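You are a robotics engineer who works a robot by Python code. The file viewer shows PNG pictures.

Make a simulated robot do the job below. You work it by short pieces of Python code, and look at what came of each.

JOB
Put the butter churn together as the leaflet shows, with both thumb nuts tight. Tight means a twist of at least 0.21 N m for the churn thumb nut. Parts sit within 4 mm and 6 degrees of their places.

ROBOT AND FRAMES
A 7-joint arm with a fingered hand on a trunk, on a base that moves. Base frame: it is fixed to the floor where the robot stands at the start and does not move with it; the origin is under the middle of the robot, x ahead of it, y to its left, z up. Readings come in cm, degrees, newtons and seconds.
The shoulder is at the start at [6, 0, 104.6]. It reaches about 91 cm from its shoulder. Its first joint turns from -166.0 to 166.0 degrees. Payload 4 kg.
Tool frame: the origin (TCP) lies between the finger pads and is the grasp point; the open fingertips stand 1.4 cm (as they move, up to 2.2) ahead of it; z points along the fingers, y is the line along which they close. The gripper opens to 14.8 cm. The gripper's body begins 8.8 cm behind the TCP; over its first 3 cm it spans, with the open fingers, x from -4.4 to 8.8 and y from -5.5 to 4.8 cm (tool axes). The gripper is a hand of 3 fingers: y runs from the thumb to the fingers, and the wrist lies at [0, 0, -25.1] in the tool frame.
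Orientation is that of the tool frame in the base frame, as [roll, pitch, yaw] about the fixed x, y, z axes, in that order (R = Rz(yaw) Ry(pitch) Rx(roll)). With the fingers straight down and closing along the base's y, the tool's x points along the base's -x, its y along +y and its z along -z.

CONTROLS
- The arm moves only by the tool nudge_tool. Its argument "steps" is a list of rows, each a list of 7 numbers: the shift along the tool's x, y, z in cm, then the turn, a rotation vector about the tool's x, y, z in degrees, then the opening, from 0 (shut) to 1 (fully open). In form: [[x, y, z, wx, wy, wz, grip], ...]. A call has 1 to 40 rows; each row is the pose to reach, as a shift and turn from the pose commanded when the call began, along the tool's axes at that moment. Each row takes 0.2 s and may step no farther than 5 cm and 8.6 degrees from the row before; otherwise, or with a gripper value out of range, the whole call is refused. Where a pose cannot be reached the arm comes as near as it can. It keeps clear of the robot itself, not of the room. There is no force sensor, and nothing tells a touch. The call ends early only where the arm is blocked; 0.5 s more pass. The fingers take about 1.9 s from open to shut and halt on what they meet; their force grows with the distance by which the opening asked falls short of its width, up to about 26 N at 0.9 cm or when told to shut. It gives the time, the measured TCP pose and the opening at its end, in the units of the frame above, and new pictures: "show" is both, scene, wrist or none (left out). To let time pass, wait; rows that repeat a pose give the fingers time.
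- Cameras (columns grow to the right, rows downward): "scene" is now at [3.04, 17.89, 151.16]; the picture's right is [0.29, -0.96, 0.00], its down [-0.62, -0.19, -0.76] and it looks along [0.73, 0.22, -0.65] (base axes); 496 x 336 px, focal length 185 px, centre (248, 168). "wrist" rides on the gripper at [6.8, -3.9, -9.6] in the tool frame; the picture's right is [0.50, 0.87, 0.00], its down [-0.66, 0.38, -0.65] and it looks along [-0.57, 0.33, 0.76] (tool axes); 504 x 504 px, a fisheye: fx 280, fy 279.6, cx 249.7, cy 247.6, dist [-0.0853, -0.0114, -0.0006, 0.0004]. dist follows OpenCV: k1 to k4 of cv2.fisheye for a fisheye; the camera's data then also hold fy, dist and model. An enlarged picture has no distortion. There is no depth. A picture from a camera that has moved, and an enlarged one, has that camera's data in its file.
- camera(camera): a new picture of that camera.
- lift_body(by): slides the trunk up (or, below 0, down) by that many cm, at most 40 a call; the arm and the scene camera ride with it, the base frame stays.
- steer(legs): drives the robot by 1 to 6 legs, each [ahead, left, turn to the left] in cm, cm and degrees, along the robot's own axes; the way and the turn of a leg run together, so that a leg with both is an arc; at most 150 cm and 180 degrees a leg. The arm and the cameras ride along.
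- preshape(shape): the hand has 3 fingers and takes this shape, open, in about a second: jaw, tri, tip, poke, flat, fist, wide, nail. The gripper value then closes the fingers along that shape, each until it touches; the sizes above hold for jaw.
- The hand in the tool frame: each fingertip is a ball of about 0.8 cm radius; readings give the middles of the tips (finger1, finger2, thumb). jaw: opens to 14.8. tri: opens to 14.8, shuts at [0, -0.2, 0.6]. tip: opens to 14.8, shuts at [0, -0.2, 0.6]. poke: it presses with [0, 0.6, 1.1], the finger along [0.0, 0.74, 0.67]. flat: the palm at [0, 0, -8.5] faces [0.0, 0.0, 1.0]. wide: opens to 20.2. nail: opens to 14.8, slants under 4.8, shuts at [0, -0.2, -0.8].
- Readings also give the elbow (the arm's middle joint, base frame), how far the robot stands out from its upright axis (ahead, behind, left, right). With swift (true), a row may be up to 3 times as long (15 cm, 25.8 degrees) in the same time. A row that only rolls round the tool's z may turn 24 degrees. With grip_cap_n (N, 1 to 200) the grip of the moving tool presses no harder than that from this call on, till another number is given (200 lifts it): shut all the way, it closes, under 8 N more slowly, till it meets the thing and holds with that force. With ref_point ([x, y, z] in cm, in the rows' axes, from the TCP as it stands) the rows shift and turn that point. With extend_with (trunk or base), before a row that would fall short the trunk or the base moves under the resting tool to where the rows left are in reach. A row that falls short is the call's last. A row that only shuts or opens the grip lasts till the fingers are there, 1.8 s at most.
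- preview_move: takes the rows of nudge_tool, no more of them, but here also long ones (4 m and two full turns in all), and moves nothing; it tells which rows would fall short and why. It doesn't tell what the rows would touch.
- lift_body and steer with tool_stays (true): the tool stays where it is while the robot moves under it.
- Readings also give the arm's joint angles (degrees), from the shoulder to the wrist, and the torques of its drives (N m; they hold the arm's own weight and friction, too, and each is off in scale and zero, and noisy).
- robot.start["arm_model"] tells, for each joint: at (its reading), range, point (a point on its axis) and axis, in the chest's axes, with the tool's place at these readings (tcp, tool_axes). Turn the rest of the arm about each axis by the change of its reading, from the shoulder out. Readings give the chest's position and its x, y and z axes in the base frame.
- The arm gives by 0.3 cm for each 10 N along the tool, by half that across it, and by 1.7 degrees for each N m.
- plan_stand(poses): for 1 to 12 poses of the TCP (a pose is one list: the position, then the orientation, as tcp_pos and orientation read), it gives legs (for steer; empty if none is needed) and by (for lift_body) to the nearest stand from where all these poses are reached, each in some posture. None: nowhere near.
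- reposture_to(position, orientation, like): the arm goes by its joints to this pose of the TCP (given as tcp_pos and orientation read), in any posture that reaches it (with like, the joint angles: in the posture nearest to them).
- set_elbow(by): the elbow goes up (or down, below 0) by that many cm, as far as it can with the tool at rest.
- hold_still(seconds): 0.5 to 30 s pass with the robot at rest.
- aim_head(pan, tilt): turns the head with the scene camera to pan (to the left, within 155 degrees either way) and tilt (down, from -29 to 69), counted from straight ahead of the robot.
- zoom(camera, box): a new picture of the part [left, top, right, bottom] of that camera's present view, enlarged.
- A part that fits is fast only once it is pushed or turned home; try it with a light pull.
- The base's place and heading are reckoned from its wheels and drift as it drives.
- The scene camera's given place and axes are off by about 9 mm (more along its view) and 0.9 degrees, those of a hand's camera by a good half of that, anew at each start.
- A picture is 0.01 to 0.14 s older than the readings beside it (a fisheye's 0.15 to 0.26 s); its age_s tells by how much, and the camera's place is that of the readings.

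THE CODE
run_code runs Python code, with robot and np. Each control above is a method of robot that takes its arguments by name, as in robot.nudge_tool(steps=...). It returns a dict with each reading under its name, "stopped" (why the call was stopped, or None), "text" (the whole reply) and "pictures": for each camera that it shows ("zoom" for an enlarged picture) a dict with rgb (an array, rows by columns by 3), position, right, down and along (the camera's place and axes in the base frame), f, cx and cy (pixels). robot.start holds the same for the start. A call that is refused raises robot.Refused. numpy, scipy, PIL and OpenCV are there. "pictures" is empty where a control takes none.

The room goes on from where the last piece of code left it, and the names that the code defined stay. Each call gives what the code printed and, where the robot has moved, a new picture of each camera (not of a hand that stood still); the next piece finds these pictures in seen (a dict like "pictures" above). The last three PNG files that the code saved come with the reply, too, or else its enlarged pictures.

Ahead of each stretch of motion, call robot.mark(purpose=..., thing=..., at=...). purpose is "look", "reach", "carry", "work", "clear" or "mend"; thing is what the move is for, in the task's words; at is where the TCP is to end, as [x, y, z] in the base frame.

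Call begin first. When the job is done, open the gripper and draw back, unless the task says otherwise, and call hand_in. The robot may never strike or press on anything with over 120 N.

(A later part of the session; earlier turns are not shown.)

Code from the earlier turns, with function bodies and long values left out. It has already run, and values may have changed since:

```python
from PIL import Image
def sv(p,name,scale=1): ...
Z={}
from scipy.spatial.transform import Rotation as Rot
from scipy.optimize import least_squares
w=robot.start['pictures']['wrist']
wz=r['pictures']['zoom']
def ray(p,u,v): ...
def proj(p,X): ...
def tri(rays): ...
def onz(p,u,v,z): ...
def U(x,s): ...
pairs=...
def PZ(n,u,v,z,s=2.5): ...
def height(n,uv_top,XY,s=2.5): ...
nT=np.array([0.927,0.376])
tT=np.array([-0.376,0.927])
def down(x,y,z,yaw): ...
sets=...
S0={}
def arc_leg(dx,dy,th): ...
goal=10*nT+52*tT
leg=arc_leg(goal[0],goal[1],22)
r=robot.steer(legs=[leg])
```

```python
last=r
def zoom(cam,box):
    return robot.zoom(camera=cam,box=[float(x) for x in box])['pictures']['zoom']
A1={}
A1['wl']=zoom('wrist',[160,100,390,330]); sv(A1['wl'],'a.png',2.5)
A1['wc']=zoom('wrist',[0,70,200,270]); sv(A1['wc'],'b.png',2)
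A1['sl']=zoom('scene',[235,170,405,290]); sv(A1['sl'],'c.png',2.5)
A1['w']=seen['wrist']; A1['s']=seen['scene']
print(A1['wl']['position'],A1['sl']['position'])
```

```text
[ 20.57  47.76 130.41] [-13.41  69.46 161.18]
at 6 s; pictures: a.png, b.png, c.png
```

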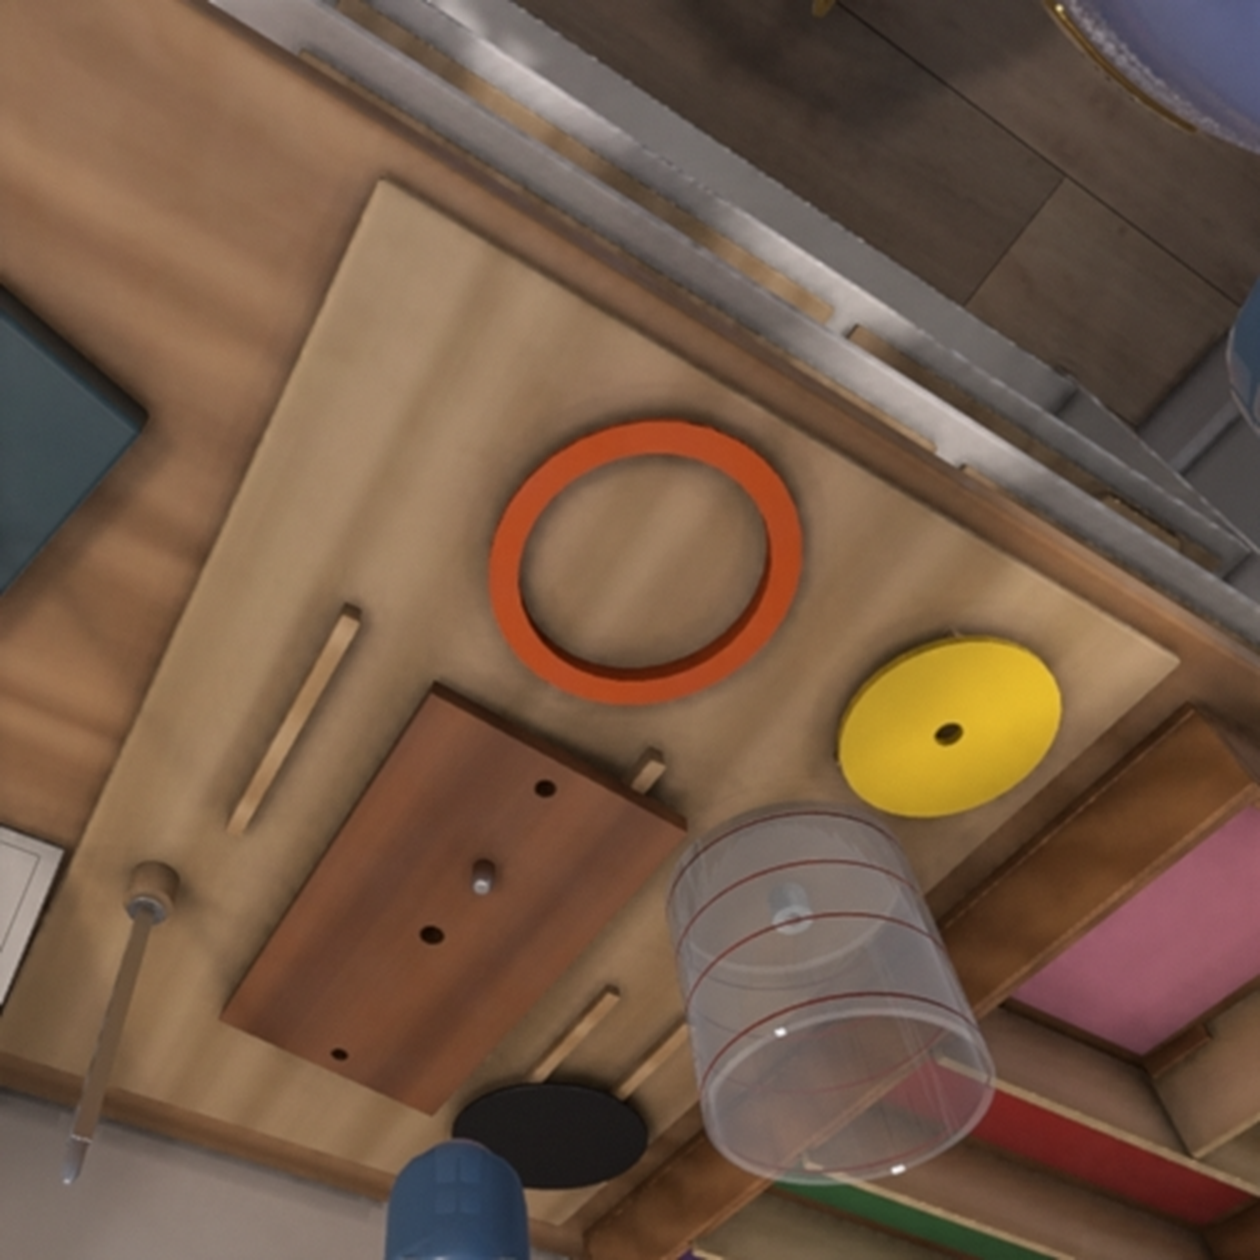

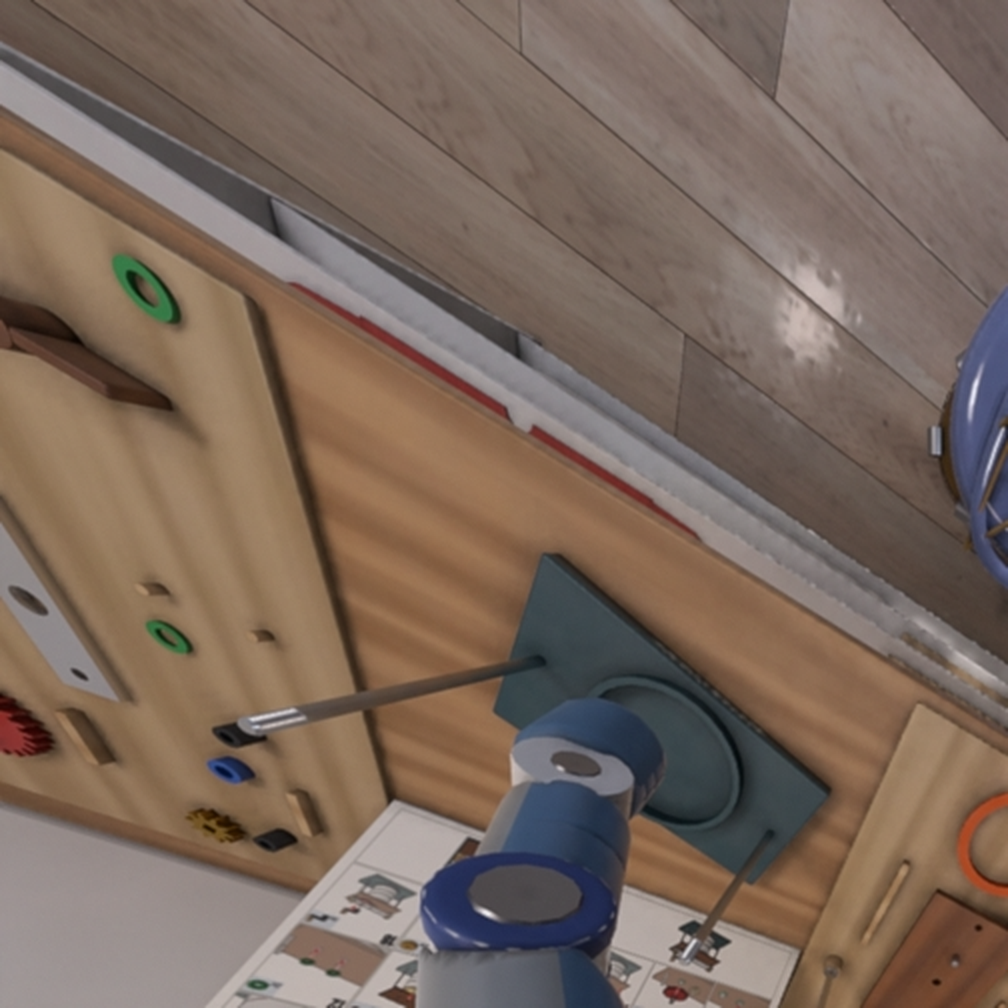

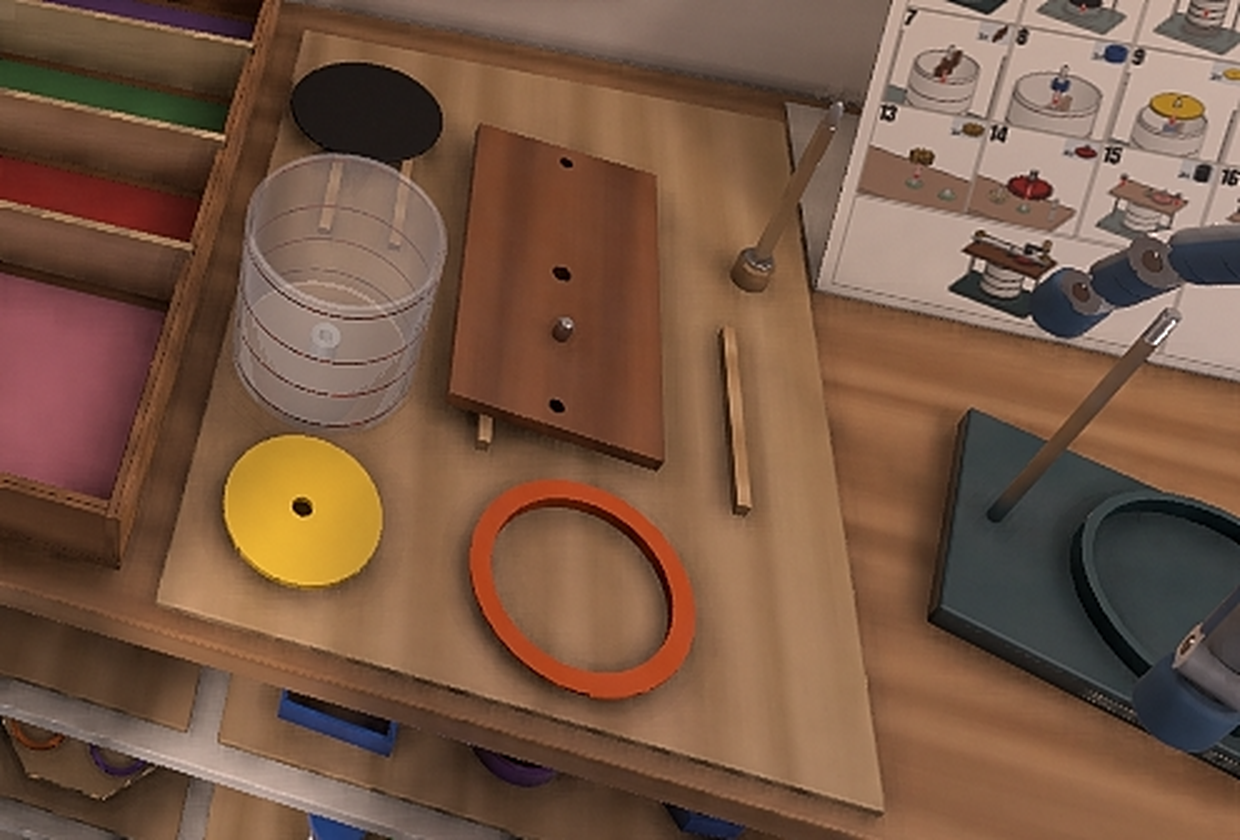

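```python
def tag(p,cam,stand,key):
    p['cam']=cam;p['stand']=stand;p['key']=key;return p
for n in 'abc': tag(Z[n],'scene',0,'s0')
for n in S0: tag(S0[n],'scene',0,'s0')
tag(wz,'wrist',0,'w0'); tag(w,'wrist',0,'w0')
for n in ['wl','wc','w']: tag(A1[n],'wrist',1,'w1')
for n in ['sl','s']: tag(A1[n],'scene',1,'s1')
OBS=[]
def add(p,s,d,sig=1.5):
    for k,(u,v) in d.items(): OBS.append((p,k,U(u,s),U(v,s),sig/s))
add(Z['b'],2.5,{k:v[0] for k,v in pairs.items()}); add(wz,2,{k:v[1] for k,v in pairs.items()})
add(Z['b'],2.5,dict(green2=(371,360),blue2=(310,215),blk1=(294,262),blk2=(259,132)))
add(Z['a'],2.5,dict(ltFL=(135,812),ltFR=(978,746),yel=(358,650),lid1=(720,457),lidc=(779,324),lid2=(829,214),lidA=(583,479),lidB=(841,481),lidC=(939,205),lidD=(734,197),stud=(747,370),shtop=(950,64),boss=(451,459),pLtop=(1117,164),leafBL=(1088,277)))
add(Z['c'],2.5,dict(bFL=(193,598),bFR=(904,724),bBR=(978,396),bBL=(353,298),pLtop=(229,16),pRtop=(900,107),leafBL=(186,194),leafBR=(1171,139)),2.5)
add(A1['wl'],2.5,dict(ltFR=(381,180),ltFL=(1179,662),yel=(948,734),lid1=(545,788),lidc=(431,935),lid2=(339,1054),lidA=(686,830),lidB=(432,692),lidC=(222,1018),lidD=(432,1114),stud=(482,886),shtop=(69,1180),boss=(793,919),bFL=(145,418),leafBL=(63,848)),2)
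add(A1['wc'],2,dict(green1=(143,288),trayFL=(244,295),green2=(166,637),br3=(28,600),br4=(79,674),blue2=(226,769),pin=(208,825),bFR=(543,555),bBR=(495,710),bFL=(828,792),bBL=(750,883),pRtop=(242,726),pLtop=(685,959),leafBR=(393,800)),2.5)
add(A1['sl'],2.5,dict(ltFL=(158,600),ltFR=(883,807),yel=(301,507),lid1=(557,406),lidc=(561,273),lid2=(566,162),lidA=(450,393),lidB=(663,459),lidC=(657,175),lidD=(481,125),stud=(566,323),shtop=(839,104),boss=(326,336),bFL=(934,610),bBL=(971,408),pLtop=(1174,313),leafBL=(817,289)))
def camM(p): 
    M=np.stack([p['right'],p['down'],p['along']],1).astype(float)
    u,_,vt=np.linalg.svd(M); return u@vt
def cdir(p,u,v):
    q=dict(p);q.update(position=np.zeros(3),right=np.array([1.,0,0]),down=np.array([0,1.,0]),along=np.array([0,0,1.])); return ray(q,u,v)[1]
def runBA(OBS,extra=None,verbose=True):
    cnt={}
    for o in OBS: cnt.setdefault(o[1],set()).add(o[0]['key'])
    names=[k for k in cnt if len(cnt[k])>1]; obs=[o for o in OBS if o[1] in names]
    keys=sorted({o[0]['key'] for o in obs}); stands=sorted({o[0]['stand'] for o in obs})
    X0=np.array([tri([ray(o[0],o[2],o[3]) for o in obs if o[1]==n])[0] for n in names])
    C=np.array([cdir(o[0],o[2],o[3]) for o in obs]); M=np.array([camM(o[0]) for o in obs]); P=np.array([o[0]['position'] for o in obs],float)
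    ic=np.array([o[0]['cam']=='wrist' for o in obs]).astype(int); ik=np.array([keys.index(o[0]['key']) for o in obs]); ist=np.array([stands.index(o[0]['stand']) for o in obs]); ip=np.array([names.index(o[1]) for o in obs])
    sg=np.array([np.hypot(o[4]/o[0]['f'],3e-4) for o in obs])
    nk,ns=len(keys),len(stands)
    def un(x): return x[:12].reshape(2,6),x[12:12+6*nk].reshape(nk,6),x[12+6*nk:12+6*nk+3*ns].reshape(ns,3),x[12+6*nk+3*ns:].reshape(-1,3)
    def f(x):
        m,k,s,X=un(x); d=m[ic]+k[ik]
        Pp=P+np.einsum('nij,nj->ni',M,d[:,:3]); D=np.einsum('nij,nj->ni',M,Rot.from_rotvec(np.radians(d[:,3:])).apply(C))
        Rs=Rot.from_euler('z',s[ist,2:3],degrees=True); c0=np.array([30,40,0.])
        Pp=Rs.apply(Pp-c0)+c0+np.c_[s[ist,:2],np.zeros(len(obs))]; D=Rs.apply(D)
        V=X[ip]-Pp; V/=np.linalg.norm(V,axis=1)[:,None]
        e=np.cross(V,D)/sg[:,None]
        pr=[(m[0]/[.6,.6,1,.55,.55,.55]),(m[1]/[.35,.35,.5,.3,.3,.3]),(k/[.07,.07,.07,.05,.05,.05]).ravel(),(s[:-1]/[2,2,2]).ravel(),s[-1]/1e-3]
        ex=extra(dict(zip(names,X))) if extra else []
        return np.concatenate([e.ravel()]+pr+[np.array(ex,float)])
    x0=np.r_[np.zeros(12+6*nk+3*ns),X0.ravel()]
    sol=least_squares(f,x0,loss='soft_l1',f_scale=2); m,k,s,X=un(sol.x)
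    cov=np.linalg.inv(sol.jac.T@sol.jac); sd=np.sqrt(np.diag(cov))
    if verbose:
        print('mount',m,'\nsd',sd[:12]); print('stands',s)
        e=np.linalg.norm(f(sol.x)[:3*len(obs)].reshape(-1,3),axis=1); print('rms',np.sqrt((e**2).mean()),[(obs[i][1],obs[i][0]['key'],round(e[i],1)) for i in np.argsort(-e)[:4]])
    return m,dict(zip(stands,s)),dict(zip(names,X))
def flat(X):
    z=[X[k][2] for k in ['trayFR','trayFL','ltFL','ltFR']]; z2=[X[k][2] for k in ['bFL','bFR','bBR','bBL']]; z3=[X[k][2] for k in ['br1','br2','br3','br4']]
    return list((z-np.mean(z))/0.05)+list((z2-np.mean(z2))/0.05)+list((z3-np.mean(z3))/0.03)
m,st,PT=runBA(OBS,flat)
for k,v in PT.items(): print(k,v)
D=lambda a,b:round(np.linalg.norm(PT[a]-PT[b]),2)
print(D('lidA','lidB'),D('lidC','lidD'),D('lidA','lidD'),D('lidB','lidC'),D('lid1','lid2'),D('pLtop','pRtop'),D('br1','br4'))
Image.new('RGB',(8,8)).save('a.png')
```

```text
mount [[-0.26  0.73  0.17 -0.01  0.31 -0.26]
 [-0.12  0.19 -0.15  0.13  0.01  0.02]] 
sd [0.51 0.42 0.54 0.26 0.23 0.2  0.34 0.34 0.46 0.21 0.23 0.22]
stands [[-0.54  0.15 -0.13]
 [ 0.   -0.    0.  ]]
rms 0.6241397790872678 [('bFL', 's0', np.float64(3.0)), ('bFL', 'w1', np.float64(2.2)), ('bFL', 's1', np.float64(2.0)), ('lidC', 'w1', np.float64(1.3))]
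trayFR [ 58.87 -21.66  87.14]
trayFL [44.61 13.09 87.11]
tabFR [ 57.86 -23.17  86.95]
nut1 [ 61.66 -12.18  88.67]
nut2 [76.16 -5.21 88.59]
blue1 [54.22 -3.45 88.32]
green1 [48.47  9.99 87.54]
pad1 [55.03  6.68 90.17]
pad2 [ 68.09 -10.84  90.26]
br1 [62.13 -1.53 88.01]
br2 [71.54  3.   88.01]
br3 [76.21  5.2  88.01]
br4 [81.    7.55 88.01]
geartop [92.94  1.46 91.6 ]
pin [92.52 15.89 88.08]
leafBR [75.26 26.28 86.99]
green2 [72.   11.7  87.66]
blue2 [82.73 16.29 88.5 ]
ltFL [14.2  87.95 87.14]
ltFR [28.46 53.04 87.12]
yel [23.27 84.26 88.48]
lid1 [38.22 75.16 89.33]
lidc [48.   79.11 89.26]
lid2 [57.7  82.94 89.28]
lidA [34.51 80.67 89.85]
lidB [39.43 68.7  88.24]
lidC [61.29 77.33 88.57]
lidD [56.57 89.35 90.  ]
stud [43.29 77.07 90.6 ]
shtop [ 57.22  68.98 104.48]
boss [33.6  88.93 89.53]
pLtop [ 47.74  52.22 108.22]
leafBL [59.34 64.96 87.19]
bFL [40.08 53.41 88.21]
bFR [42.8  28.92 88.21]
bBR [57.29 30.25 88.21]
bBL [54.97 54.81 88.22]
pRtop [ 49.72  31.43 108.31]
13.04 13.0 23.7 23.5 20.97 20.89 20.95
at 6 s; pictures: a.png
```

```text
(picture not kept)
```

```python
AM=robot.start['arm_model']
J0=np.array(AM['at']); JP=np.array(AM['point'],float); JA=np.array(AM['axis'],float); JA/=np.linalg.norm(JA,axis=1)[:,None]; JR=np.array(AM['range'])
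T0p=np.array(AM['tcp'],float); T0R=np.array(AM['tool_axes'],float).T
def fk(q,full=False):
    R=np.eye(3);t=np.zeros(3);pts=[];axs=[]
    for i in range(7):
        pts.append(R@JP[i]+t); axs.append(R@JA[i])
        Ri=Rot.from_rotvec(JA[i]*np.radians(q[i]-J0[i])).as_matrix()
        t=t+R@(JP[i]-Ri@JP[i]); R=R@Ri
    if full: return R@T0p+t,R@T0R,np.array(pts),np.array(axs)
    return R@T0p+t,R@T0R
c=np.array(last['chest position']); h=np.radians(21.07); ah=np.array([np.cos(h),np.sin(h),0]); lf=np.array([-np.sin(h),np.cos(h),0])
W=A1['w']
for nm,(u,v),zs in [('base',(330,85),(10,25,35)),('base',(300,75),(10,25,35)),('wheel',(345,84),(5,15)),('ring',(440,133),(60,80,90)),('ring',(400,122),(60,80,90))]:
    print(nm,[(z,round((onz(W,u,v,z)-c)@ah,1),round((onz(W,u,v,z)-c)@lf,1)) for z in zs])
for z in (60,80,90): 
    X=onz(A1['s'],305,306,z)-c; print('scene ring',z,X@ah,X@lf)
for n in (80,84,86,88,90,92,94):
    P=n*nT+60*tT
    r=robot.plan_stand(poses=[down(P[0],P[1],88.5,-158)]); print(n,r['text'].replace('\n',' '))
Image.fromarray(W['rgb']).crop((230,0,504,160)).resize((822,480),Image.LANCZOS).save('a.png')
```

```text
base [(10, np.float64(18.9), np.float64(20.9)), (25, np.float64(19.9), np.float64(16.5)), (35, np.float64(20.6), np.float64(13.6))]
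base [(10, np.float64(22.9), np.float64(7.6)), (25, np.float64(23.4), np.float64(4.8)), (35, np.float64(23.8), np.float64(3.0))]
wheel [(5, np.float64(13.4), np.float64(27.8)), (15, np.float64(14.4), np.float64(24.4))]
ring [(60, np.float64(8.0), np.float64(44.0)), (80, np.float64(13.4), np.float64(27.4)), (90, np.float64(16.1), np.float64(19.1))]
ring [(60, np.float64(16.9), np.float64(29.3)), (80, np.float64(19.8), np.float64(16.9)), (90, np.float64(21.2), np.float64(10.7))]
scene ring 60 33.21018218616131 0.46959879071430116
scene ring 80 27.252900082996035 3.932445118168471
scene ring 90 24.274259031413397 5.663868281895558
80 legs: [[15.0, 0.0, 0.0]] by: 0.0
84 legs: [[15.0, 7.5, 0.0]] by: 0.0
86 legs: [[15.0, 7.5, 0.0]] by: 0.0
88 legs: [[15.0, 7.5, 0.0]] by: 0.0
90 legs: [[15.0, 7.5, 0.0]] by: 0.0
92 legs: [[15.0, 7.5, 0.0]] by: 0.0
94 legs: [[15.0, 7.5, 0.0]] by: 0.0
at 6 s; pictures: scene, wrist, a.png
```

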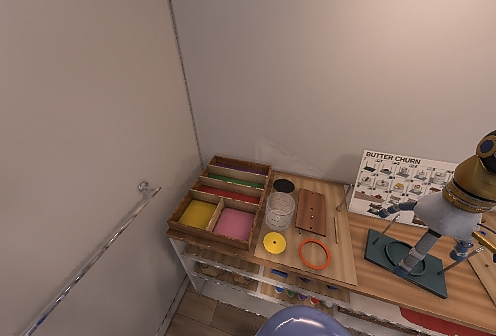

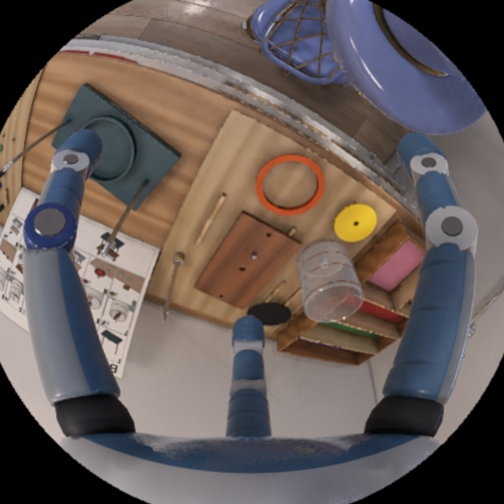

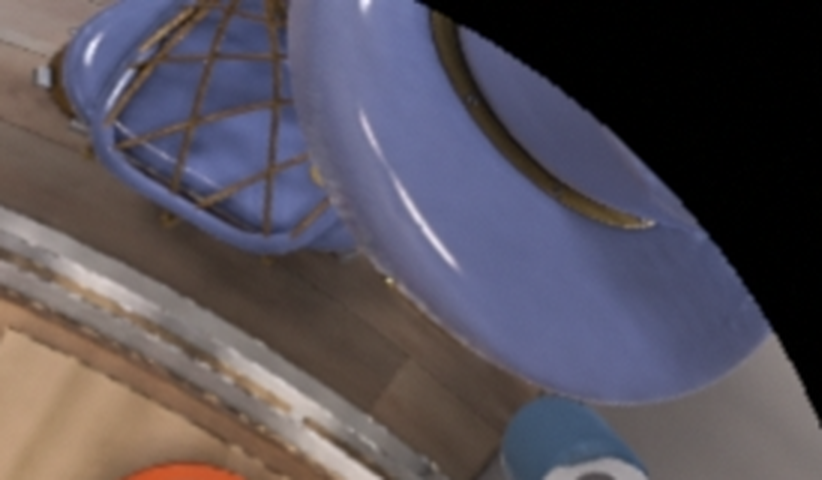

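```python
STAND=[1]; NK=[1]; LOG=[]
def Rof(o): return Rot.from_euler('xyz',o,degrees=True)
def Rdown(yaw): return Rof([180,0,yaw])
CMD={}
def sync(r):
    CMD['p']=np.array(r['tcp_pos'],float); CMD['R']=Rof(r['orientation'])
CMD['g']=1.0
def rep(r):
    global last
    last=r; NK[0]+=1; LOG.append({k:v for k,v in r.items() if k not in('pictures','text')}|{'cp':CMD['p'].copy(),'cR':CMD['R'],'nk':NK[0],'stand':STAND[0]})
    e=np.array(r['tcp_pos'])-CMD['p']; er=np.degrees((Rof(r['orientation'])*CMD['R'].inv()).as_rotvec())
    print('t',r['clock'],'tcp',r['tcp_pos'],r['orientation'],'err',e,er,'w',r['width'],'q',r['joint angles'],'tq',r['joint torques'],'STOP '+str(r['stopped']) if r['stopped'] else '')
    return r
def plan(wps,smooth=1.5):
    """wps: list of dict(p,R,g,v,T)"""
    P=[CMD['p']];Rs=[CMD['R']];G=[CMD['g']];T=[0.]
    for wp in wps:
        p=np.array(wp.get('p',P[-1]),float) if 'd' not in wp else P[-1]+np.array(wp['d'],float); R=wp.get('R',Rs[-1]); g=wp.get('g',G[-1])
        d=max(np.linalg.norm(p-P[-1])/wp.get('v',4.0),np.degrees((Rs[-1].inv()*R).magnitude())/wp.get('w',7.5),abs(g-G[-1])/0.1,wp.get('T',0),1e-3)
        P.append(p);Rs.append(R);G.append(g);T.append(T[-1]+d)
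    from scipy.spatial.transform import Slerp
    T=np.array(T); n=int(np.ceil(T[-1]+smooth-1e-6)); T=T*(n-smooth)/T[-1]; P=np.array(P); sl=Slerp(T,Rot.concatenate(Rs))
    out=[]
    for i in range(1,n+1):
        ts=np.clip(np.linspace(i-smooth,i,9),0,T[-1])
        out.append((np.array([np.interp(ts,T,P[:,k]).mean() for k in range(3)]),sl(ts).mean(),float(np.interp(ts,T,G).mean())))
    return out
def rows_of(path):
    Ri=CMD['R'].inv()
    return [[float(x) for x in np.r_[Ri.apply(p-CMD['p']),np.degrees((Ri*R).as_rotvec()),min(1,max(0,g))]] for p,R,g in path]
def run(path,**kw):
    for i in range(0,len(path),40):
        ch=path[i:i+40]; r=robot.nudge_tool(steps=rows_of(ch),**kw)
        CMD['p'],CMD['R'],CMD['g']=ch[-1]; rep(r)
        if r['stopped'] or 'short' in r['text']: print(r['text']); break
    return r
def go(*wps,smooth=1.5,**kw): return run(plan(wps,smooth),**kw)
def prev(*wps):
    r=robot.preview_move(steps=rows_of(plan(wps)[:40])); print(r['text'])
def grip(g,**kw):
    r=robot.nudge_tool(steps=[[0,0,0,0,0,0,float(g)]],**kw); CMD['g']=g; rep(r); print('tips',r['fingertips']); return r
def zoom(cam,box):
    p=robot.zoom(camera=cam,box=[float(x) for x in box])['pictures']['zoom']; p['rd']=LOG[-1]; return tag(p,cam,STAND[0],cam[0]+str(NK[0]))
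def shot(cam):
    p=robot.camera(camera=cam)['pictures'][cam]; p['rd']=LOG[-1]; return tag(p,cam,STAND[0],cam[0]+str(NK[0]))
robot.mark(purpose='reach',thing='black pad',at=[54.3,97.5,100])
r=robot.steer(legs=[[8.5,7,1]]); STAND[0]=2
r=robot.aim_head(pan=-22,tilt=52); sync(r); rep(r); print(r['text'])
```

```text
t 8.6 tcp [30.82, 63.98, 120.86] [180.0, 0.0, -157.9] err [0. 0. 0.] [0. 0. 0.] w 14.83 q [-46.2, -20.9, -51.3, 111.5, -16.3, 82.2, -90.9] tq [-0.06, 0.64, 2.14, -5.8, -0.02, 0.02, 0.0] 
clock: 8.6
tcp_pos: [30.82, 63.98, 120.86]
orientation: [180.0, 0.0, -157.9]
width: 14.83
shape: jaw
fingertips: [[7.16, 4.14, 0.57], [-7.08, 4.09, 0.63], [-0.02, -8.26, 0.6]]
joint angles: [-46.2, -20.9, -51.3, 111.5, -16.3, 82.2, -90.9]
joint torques: [-0.06, 0.64, 2.14, -5.8, -0.02, 0.02, 0.0]
elbow: [0.03, 53.11, 147.19]
trunk travel left (down, up): [-58.1, 0.9]
robot x, y, heading: [-4.63, 61.08, 22.2]
stands out: [42.0, 35.0, 31.3, 31.0]
chest position: [-4.46, 61.08, 114.49]
chest axes: [[0.9268, 0.3756, 0.0], [-0.3756, 0.9268, 0.0], [0.0, 0.0, 1.0]]
head pan, tilt: [-22.0, 52.1]
at 9 s; pictures: scene, wrist
```

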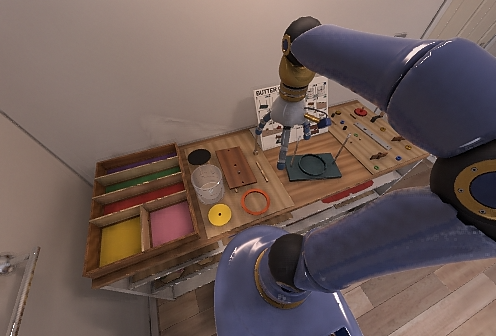

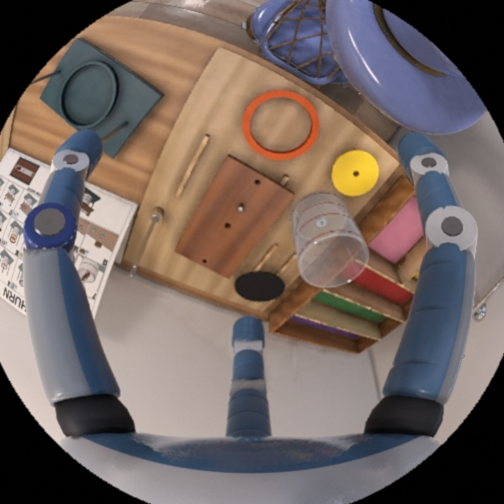

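```python
from scipy.ndimage import map_coordinates, gaussian_filter
from PIL import ImageDraw
MOUNT={'scene':m[0].copy(),'wrist':m[1].copy()}
STC={0:st[0].copy(),1:np.zeros(3),2:np.zeros(3)}
KC={}
def corr(p):
    q=dict(p); d=MOUNT[p['cam']]+KC.get(p['key'],0); M=camM(p)
    P=np.array(p['position'])+M@d[:3]; M=M@Rot.from_rotvec(np.radians(d[3:])).as_matrix()
    s=STC.get(p['stand'],np.zeros(3)); Rs=Rot.from_euler('z',s[2],degrees=True); c0=np.array([30,40,0.])
    P=Rs.apply(P-c0)+c0+np.r_[s[:2],0]; M=Rs.as_matrix()@M
    q.update(position=P,right=M[:,0],down=M[:,1],along=M[:,2]); return q
BASEPIC={}
def zat(cam,X,half):
    key=cam[0]+str(NK[0])
    if key not in BASEPIC: BASEPIC[key]=shot(cam)
    b=corr(BASEPIC[key]); u,v=proj(b,X)[0]; h=half/np.linalg.norm(np.array(X)-b['position'])*b['f']*(1.0 if cam=='wrist' else 1.2)
    H,W=b['rgb'].shape[:2]; hx=h*W/H
    hx=min(hx,W/2);h=min(h,H/2)
    u=np.clip(u,hx,W-hx);v=np.clip(v,h,H-h)
    return zoom(cam,[u-hx,v-h,u+hx,v+h])
def basis(n):
    n=np.array(n,float)/np.linalg.norm(n); a=np.cross([0,1.,0],n); a/=np.linalg.norm(a); return a,np.cross(n,a),n
def circ(c,r,n=(0,0,1),N=72,a0=0,a1=360):
    a,b,_=basis(n); t=np.radians(np.linspace(a0,a1,N,endpoint=(a1-a0<360))); return np.array(c)+r*(np.outer(np.cos(t),a)+np.outer(np.sin(t),b))
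def draw(p,curves=(),pts=(),s=2,crop=None):
    q=corr(p); im=Image.fromarray(p['rgb']); im=im.resize((int(im.width*s),int(im.height*s)),Image.BICUBIC); d=ImageDraw.Draw(im)
    cols=['cyan','magenta','lime','red','yellow','white']
    for i,c in enumerate(curves):
        for u,v in (proj(q,c)+0.5)*s-0.5: d.ellipse([u-1,v-1,u+1,v+1],fill=cols[i%6])
    for u,v in pts:
        u=(u+.5)*s-.5;v=(v+.5)*s-.5; d.point([(u,v),(u+1,v),(u,v+1),(u+1,v+1)],fill='red')
    return im
def tile(ims,name='a.png',cols=None):
    ims=[Image.fromarray(i['rgb']) if isinstance(i,dict) else i for i in ims]; cols=cols or len(ims)
    w=max(i.width for i in ims);h=max(i.height for i in ims); rows=(len(ims)+cols-1)//cols
    o=Image.new('RGB',(w*cols,h*rows))
    for k,i in enumerate(ims): o.paste(i,((k%cols)*w,(k//cols)*h))
    o.save(name)
A2={}
A2['wl']=zoom('wrist',[160,90,390,320]); sv(A2['wl'],'a.png',2.2)
A2['wc']=zoom('wrist',[25,25,175,175]); sv(A2['wc'],'b.png',2)
A2['sl']=zoom('scene',[170,140,300,230]); A2['sc']=zoom('scene',[275,130,358,186]); A2['sr']=zoom('scene',[320,100,430,175])
tile([draw(A2['sl'],s=2),draw(A2['sc'],s=2)],'c.png',1)
```

```text
at 9 s; pictures: a.png, b.png, c.png
```

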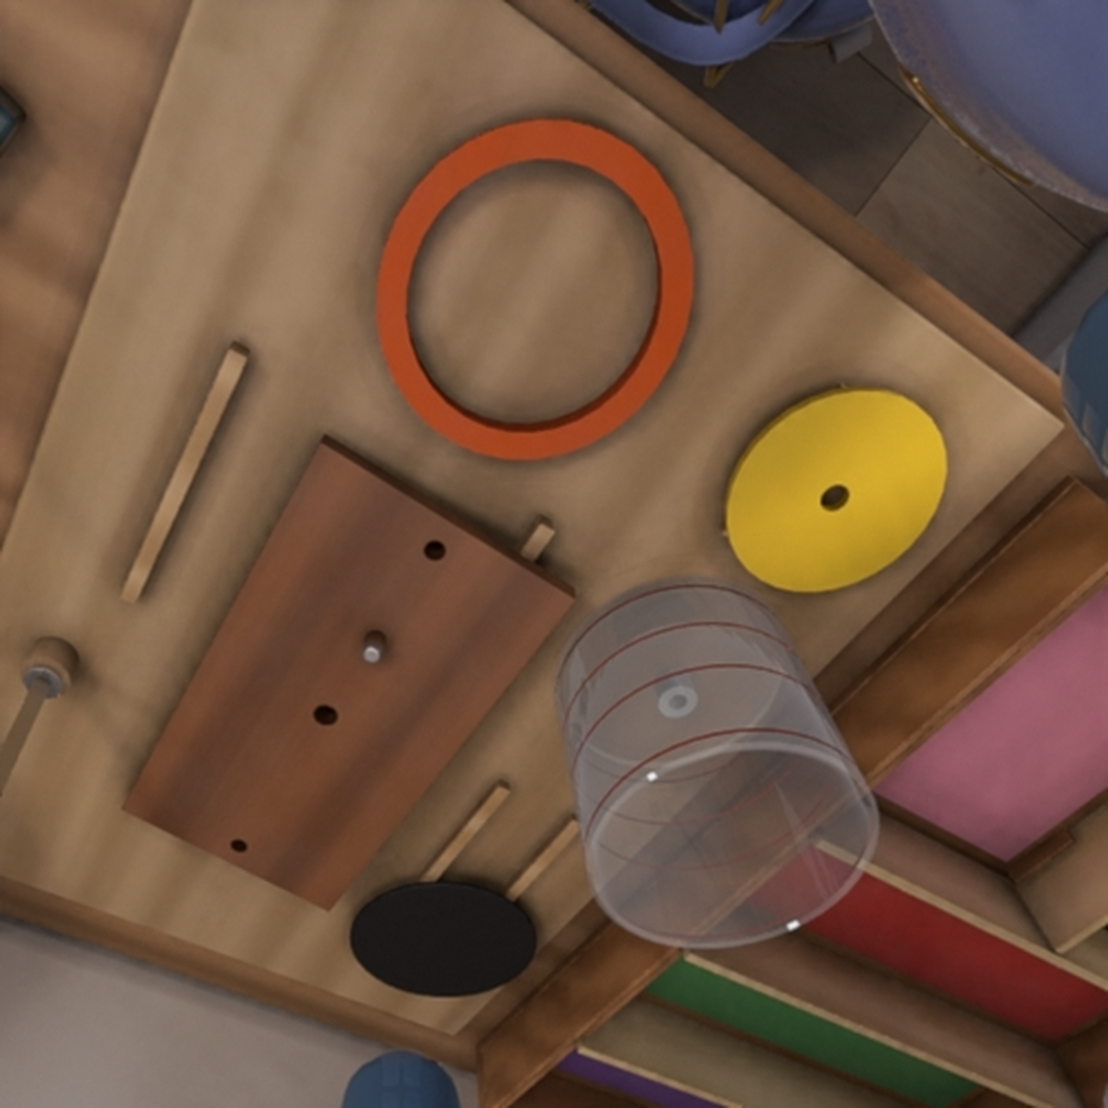

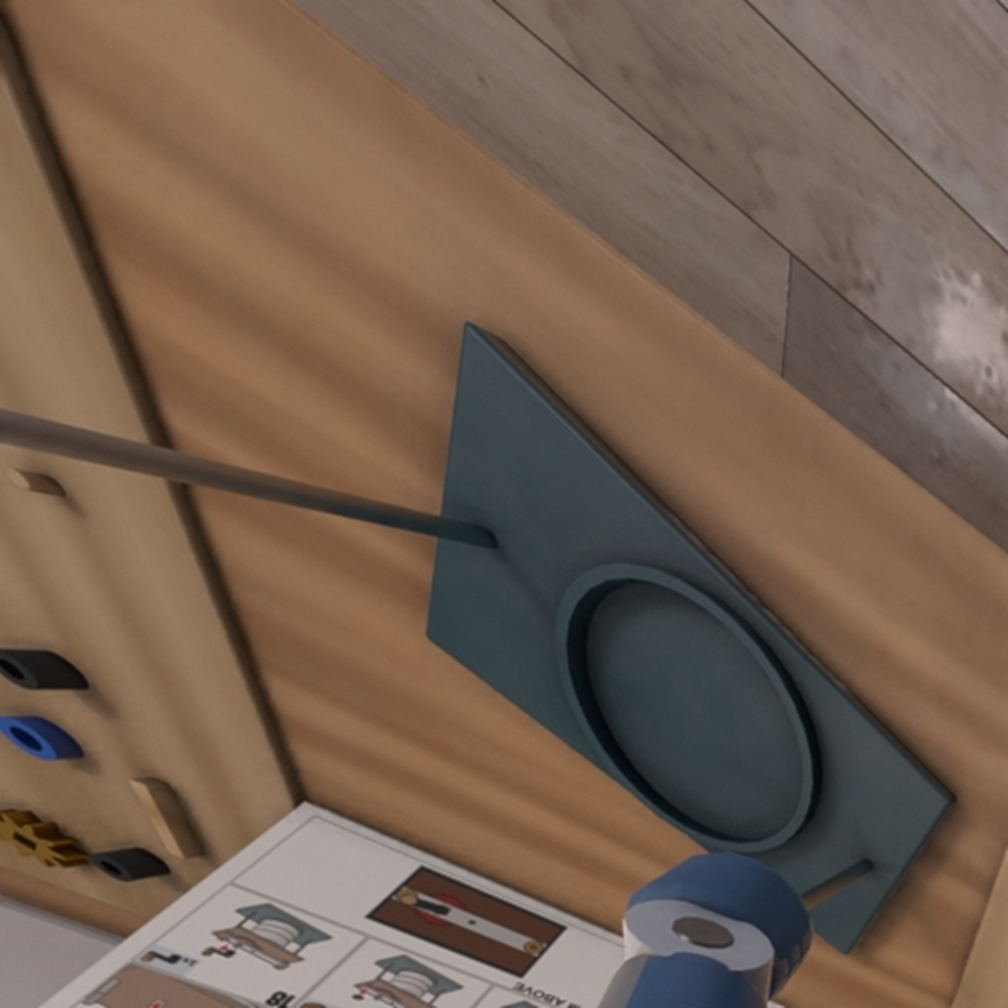

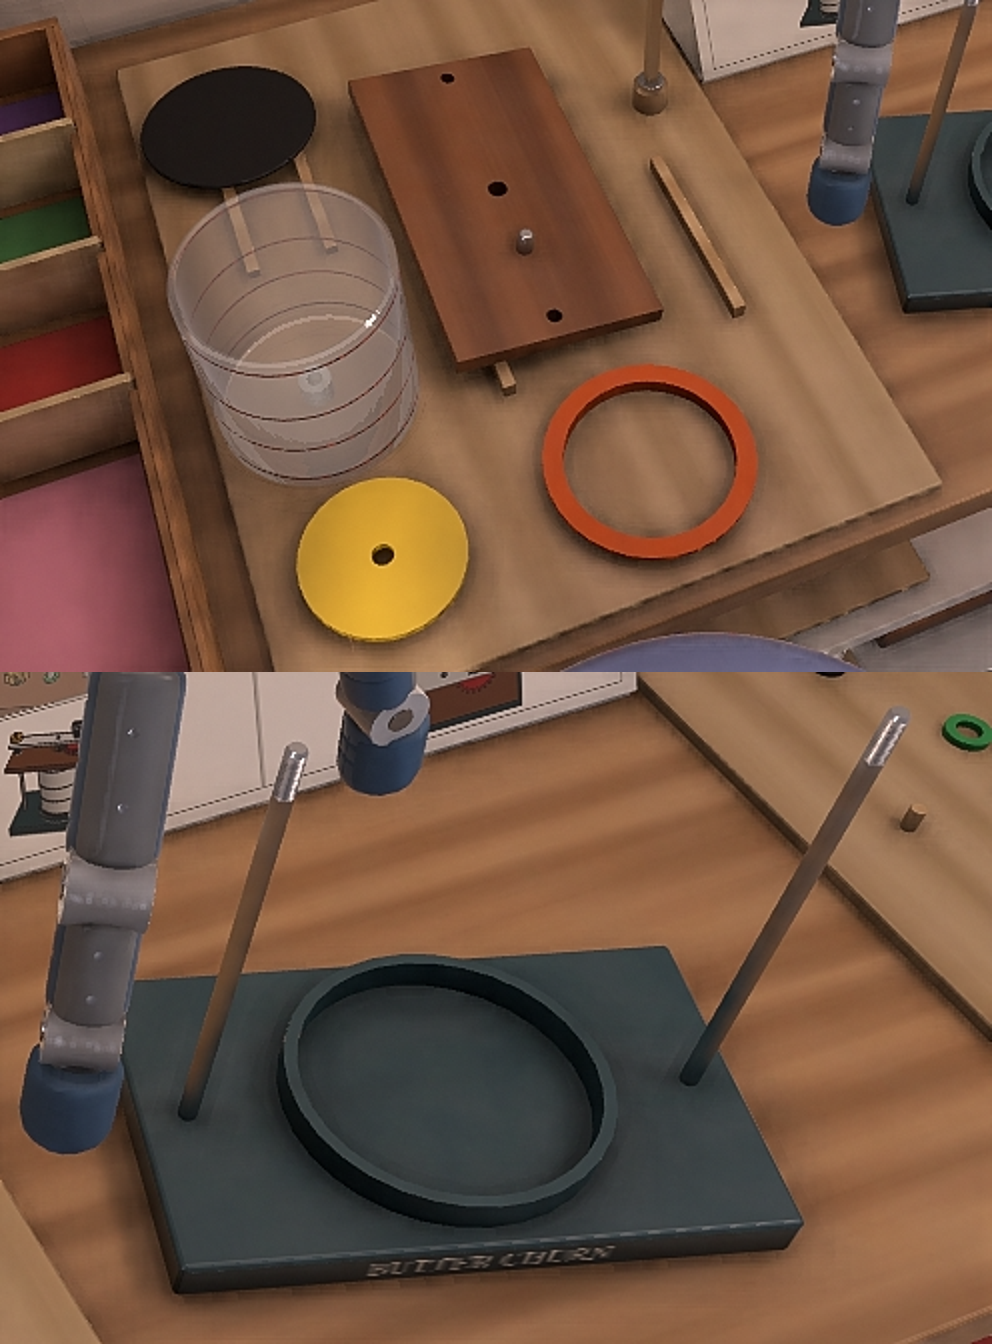

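```python
add(A2['wl'],2.2,dict(ltFL=(1063,426),yel=(834,497),lid1=(434,549),lidc=(325,714),lid2=(238,845),lidA=(574,599),lidB=(323,443),lidC=(123,805),lidD=(329,910),stud=(372,654),boss=(677,700),ltBL=(453,1034)),1.5)
add(A2['wc'],2,dict(bFR=(467,323),bBR=(427,636),bBL=(847,953),leafBR=(303,801),blue2=(27,739)),2.5)
add(A2['sl'],2,dict(ltFR=(940,485),ltBL=(118,70),yel=(382,554),lid1=(555,315),lidc=(497,188),lid2=(447,78),lidA=(458,362),lidB=(662,310),lidC=(529,48),lidD=(349,81),stud=(526,236),boss=(315,379),leafBL=(702,82)),1.5)
add(A2['sc'],2,dict(bFR=(803,1221-672),bBR=(666,946-672),pLtop=(297,748-672),pRtop=(900,712-672),green2=(966,729-672)),2)
add(A1['sl'],2.5,dict(ltBL=(303,32))); add(Z['a'],2.5,dict(ltBL=(580,151)))
OBS=[o for o in OBS if o[1]!='bFL']
def flat(X):
    out=[]
    for ks,s in [(['trayFR','trayFL','ltFL','ltFR','ltBL'],.05),(['bFR','bBR','bBL'],.05),(['br1','br2','br3','br4'],.03),(['pLtop','pRtop'],.05)]:
        z=np.array([X[k][2] for k in ks]); out+=list((z-z.mean())/s)
    return out
m,st,PT=runBA(OBS,flat)
MOUNT={'scene':m[0].copy(),'wrist':m[1].copy()}; STC=dict(st)
print({k:PT[k] for k in ['ltFL','yel','lidc','boss','shtop','pLtop','pRtop','bFR','pin']})
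def edges(p,C,Nrm,win,pol=0,ch=None,thr=3,sm=1.0):
    """C: px points, Nrm: unit normals; returns refined points and strength"""
    img=p['rgb'].astype(float)
    if ch is not None: img=(img@np.array(ch,float))[...,None]
    img=gaussian_filter(img,(sm,sm,0)); s=np.arange(-win,win+.01,.25); Tn=np.c_[-Nrm[:,1],Nrm[:,0]]
    prof=0
    for o in(-1,0,1):
        Q=C[:,None,:]+s[None,:,None]*Nrm[:,None,:]+o*Tn[:,None,:]
        prof=prof+np.stack([map_coordinates(img[...,k],[Q[...,1],Q[...,0]],order=1,mode='nearest') for k in range(img.shape[2])],-1)/3
    g=gaussian_filter(np.gradient(prof,.25,axis=1),(0,2,0))
    gm=np.linalg.norm(g,axis=2) if pol==0 else pol*g.sum(2)/np.sqrt(g.shape[2])
    i=gm.argmax(1); st_=gm.max(1); H,W=img.shape[:2]
    E=C+s[i][:,None]*Nrm
    ok=(i>0)&(i<len(s)-1)&(st_>thr)&(C[:,0]>2)&(C[:,0]<W-3)&(C[:,1]>2)&(C[:,1]<H-3)
    return E,ok
def cedges(p,c,r,n=(0,0,1),win=6,N=90,arc=(0,360),**kw):
    q=corr(p); C=proj(q,circ(c,r,n,N,*arc)); C2=proj(q,circ(c,r,n,N,arc[0]+.1,arc[1]+.1)); Co=proj(q,circ(c,r*1.01,n,N,*arc))
    T=C2-C;T/=np.linalg.norm(T,axis=1)[:,None]; Nrm=np.c_[-T[:,1],T[:,0]]; Nrm*=np.sign(((Co-C)*Nrm).sum(1))[:,None]
    E,ok=edges(p,C,Nrm,win,**kw); return E[ok]
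def rays(q,E):
    if q.get('model')=='fisheye': return np.array([ray(q,u,v)[1] for u,v in E])
    c=np.c_[(E[:,0]-q['cx'])/q['f'],(E[:,1]-q['cy'])/q['f'],np.ones(len(E))]; d=c@np.stack([q['right'],q['down'],q['along']]); return d/np.linalg.norm(d,axis=1)[:,None]
def cres(o,D,c,r,n):
    n=np.array(n)/np.linalg.norm(n); t=((c-o)@n)/(D@n); X=o+D*t[:,None]-c; rr=np.linalg.norm(X,axis=1); u=X/rr[:,None]; tg=np.cross(n,u)
    w=np.cross(tg,D); w/=np.linalg.norm(w,axis=1)[:,None]
    return (rr-r)*np.abs((w*u).sum(1)),t
def fitc(ps,c,r,n=(0,0,1),free='xyzr',wins=(10,5,3),show=None,s=1.5,**kw):
    ps=ps if isinstance(ps,list) else [ps]; n=np.array(n,float); x=np.r_[c,r,n[0]/n[2],n[1]/n[2]].astype(float); idx=['xyzrab'.index(k) for k in free]
    for win in wins:
        Es=[cedges(p,x[:3],x[3],(x[4],x[5],1),win,**kw) for p in ps]; qs=[corr(p) for p in ps]; Ds=[rays(q,E) for q,E in zip(qs,Es)]
        def f(y):
            z=x.copy();z[idx]=y; out=[]
            for q,D in zip(qs,Ds):
                e,t=cres(q['position'],D,z[:3],z[3],(z[4],z[5],1)); out.append(e/t*q['f'])
            return np.concatenate(out)
        sol=least_squares(f,x[idx],loss='cauchy',f_scale=max(.5,win/4)); x[idx]=sol.x
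    e=f(sol.x); print('c',np.round(x[:3],3).tolist(),'r',round(x[3],3),'tilt',np.degrees(x[4:]),'n',len(e),'med px',round(float(np.median(np.abs(e))),2))
    ims=[draw(p,[circ(x[:3],x[3],(x[4],x[5],1),36)],E,s) for p,E in zip(ps,Es)]
    if show: tile(ims,show)
    fitc.ims=ims; fitc.E=Es
    return x
pad=fitc([A2['wl'],A2['sl']],[53.8,97.3,87.9],5.2,free='xyzrab',wins=(15,8,4),pol=1); i1=fitc.ims
gas=fitc([A2['wl'],A2['sl']],[29.3,69.8,87.9],5.9,free='xyzr',wins=(8,4,3),ch=(1,-1,0),pol=-1)
gasi=fitc([A2['wl'],A2['sl']],gas[:3],4.7,free='r',wins=(6,3),ch=(1,0,0))
yel=fitc([A2['wl'],A2['sl']],PT['yel'],4.6,free='xyzrab',wins=(8,4,3),ch=(0,1,-1),pol=-1)
cc=(PT['pLtop']+PT['pRtop'])/2
rg=fitc([A2['wc'],A2['sc']],[cc[0],cc[1],89.4],5.7,free='xyzr',wins=(8,4,3),pol=1,thr=1.5); 
tile(i1+fitc.ims,'a.png',2)
```

```text
mount [[-0.42  0.67  0.07 -0.09  0.28 -0.3 ]
 [-0.12  0.14 -0.19  0.15  0.06 -0.03]] 
sd [0.28 0.33 0.35 0.17 0.2  0.17 0.32 0.28 0.42 0.15 0.18 0.2 ]
stands [[-0.53 -0.12 -0.24]
 [-0.11  0.02 -0.17]
 [ 0.    0.    0.  ]]
rms 0.5685632008278874 [('ltFR', 's2', np.float64(1.4)), ('ltBL', 's1', np.float64(1.4)), ('lidB', 's0', np.float64(1.3)), ('lidB', 'w2', np.float64(1.2))]
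{'ltFL': array([14.1 , 88.12, 86.95]), 'yel': array([23.22, 84.34, 88.32]), 'lidc': array([48.05, 79.16, 89.02]), 'boss': array([33.62, 89.08, 89.27]), 'shtop': array([ 57.34,  69.03, 104.29]), 'pLtop': array([ 47.83,  52.24, 108.07]), 'pRtop': array([ 49.84,  31.33, 108.09]), 'bFR': array([42.7 , 28.75, 88.16]), 'pin': array([92.61, 15.66, 87.92])}
c [54.345, 97.783, 87.575] r 5.945 tilt [0.85 0.64] n 174 med px 0.39
c [29.283, 69.718, 88.175] r 6.108 tilt [0. 0.] n 180 med px 0.01
c [29.283, 69.718, 88.175] r 4.934 tilt [0. 0.] n 180 med px 0.0
c [23.201, 84.268, 88.312] r 4.619 tilt [-0.32 -1.18] n 180 med px 0.19
c [48.925, 41.702, 89.543] r 6.074 tilt [0. 0.] n 180 med px 0.01
at 9 s; pictures: a.png
```

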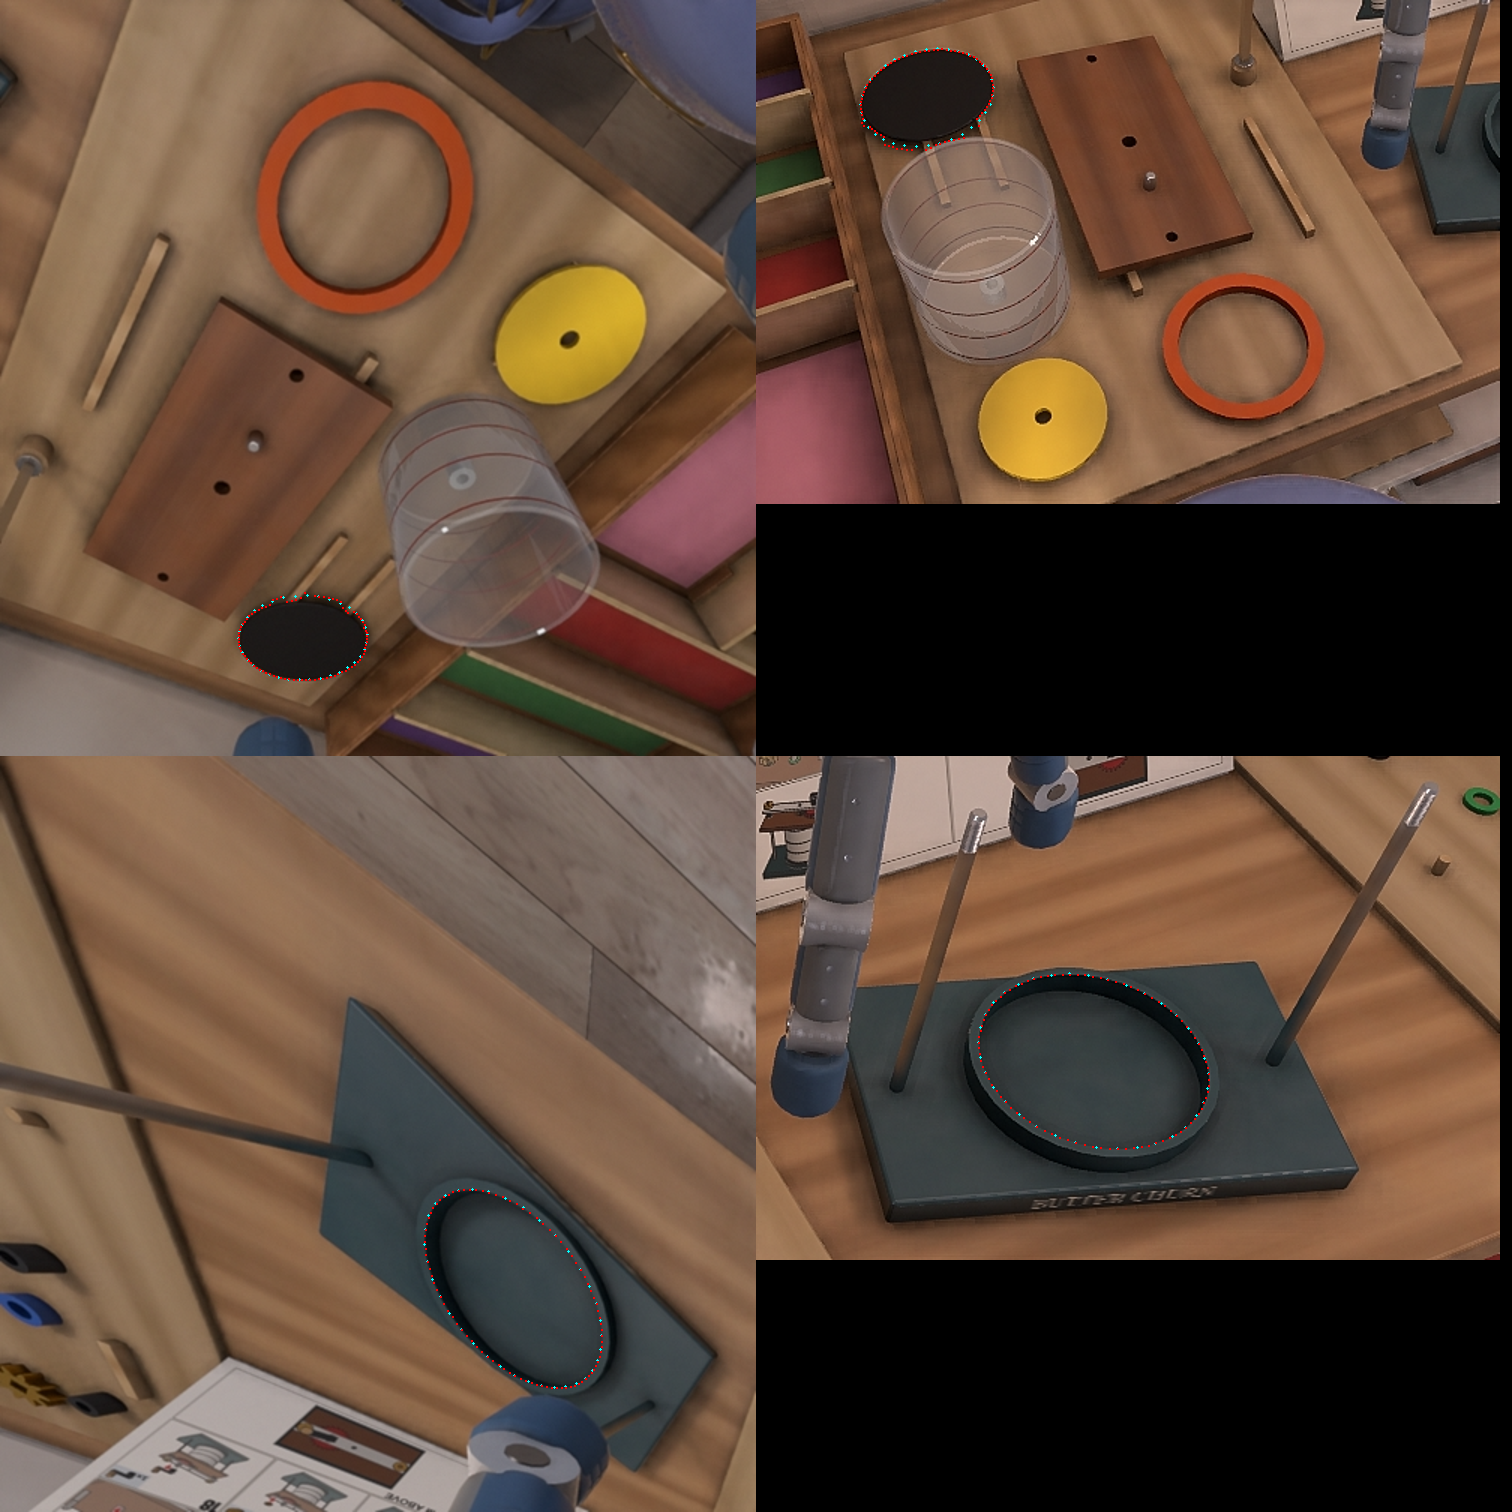

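```python
p=A2['sl']; q=corr(p)
for dr in (0,0.15):
    E=cedges(p,gas[:3],gas[3]+dr,win=5,N=24,ch=(1,-1,0),pol=-1)
    e,t=cres(q['position'],rays(q,E),gas[:3],gas[3],(0,0,1)); print(np.round(e/t*q['f'],2))
p=A2['sc']; q=corr(p)
for dr in (0,0.1):
    E=cedges(p,rg[:3],rg[3]+dr,win=5,N=24,pol=1,thr=1.5)
    e,t=cres(q['position'],rays(q,E),rg[:3],rg[3],(0,0,1)); print(np.round(e/t*q['f'],2))
im=draw(A2['sl'],[circ(pad[:3],pad[3],(pad[4],pad[5],1),36)],s=5).crop((300,120,850,520))
im2=draw(A2['sc'],[circ(rg[:3],rg[3],N=36)],s=3).crop((400,400,950,850))
tile([im,im2])
```

```text
[ 0.25 -0.25 -0.25 -0.   -0.25 -0.25 -0.   -0.24 -0.24  0.24 -0.   -0.   -0.    0.23 -0.    0.24  0.    0.    0.    0.    0.    0.    0.    0.  ]
[ 0.08 -0.15 -0.12 -0.07 -0.26 -0.21  0.07 -0.16 -0.16  0.07 -0.18  0.05  0.06  0.07  0.09  0.11 -0.13  0.1   0.06  0.01 -0.05 -0.1   0.1   0.08]
[ 0.   -0.24 -0.   -0.   -0.   -0.   -0.   -0.    0.24 -0.   -0.   -0.   -0.    0.    0.22  0.    0.    0.    0.    0.    0.23]
[-0.35  4.67 -0.1  -0.02  0.   -0.04  0.11  0.05  0.    0.22 -0.    0.04  0.11 -0.03 -0.17  0.08  0.03 -0.07  0.04 -0.05 -0.11  0.09  4.27]
at 9 s; pictures: a.png
```

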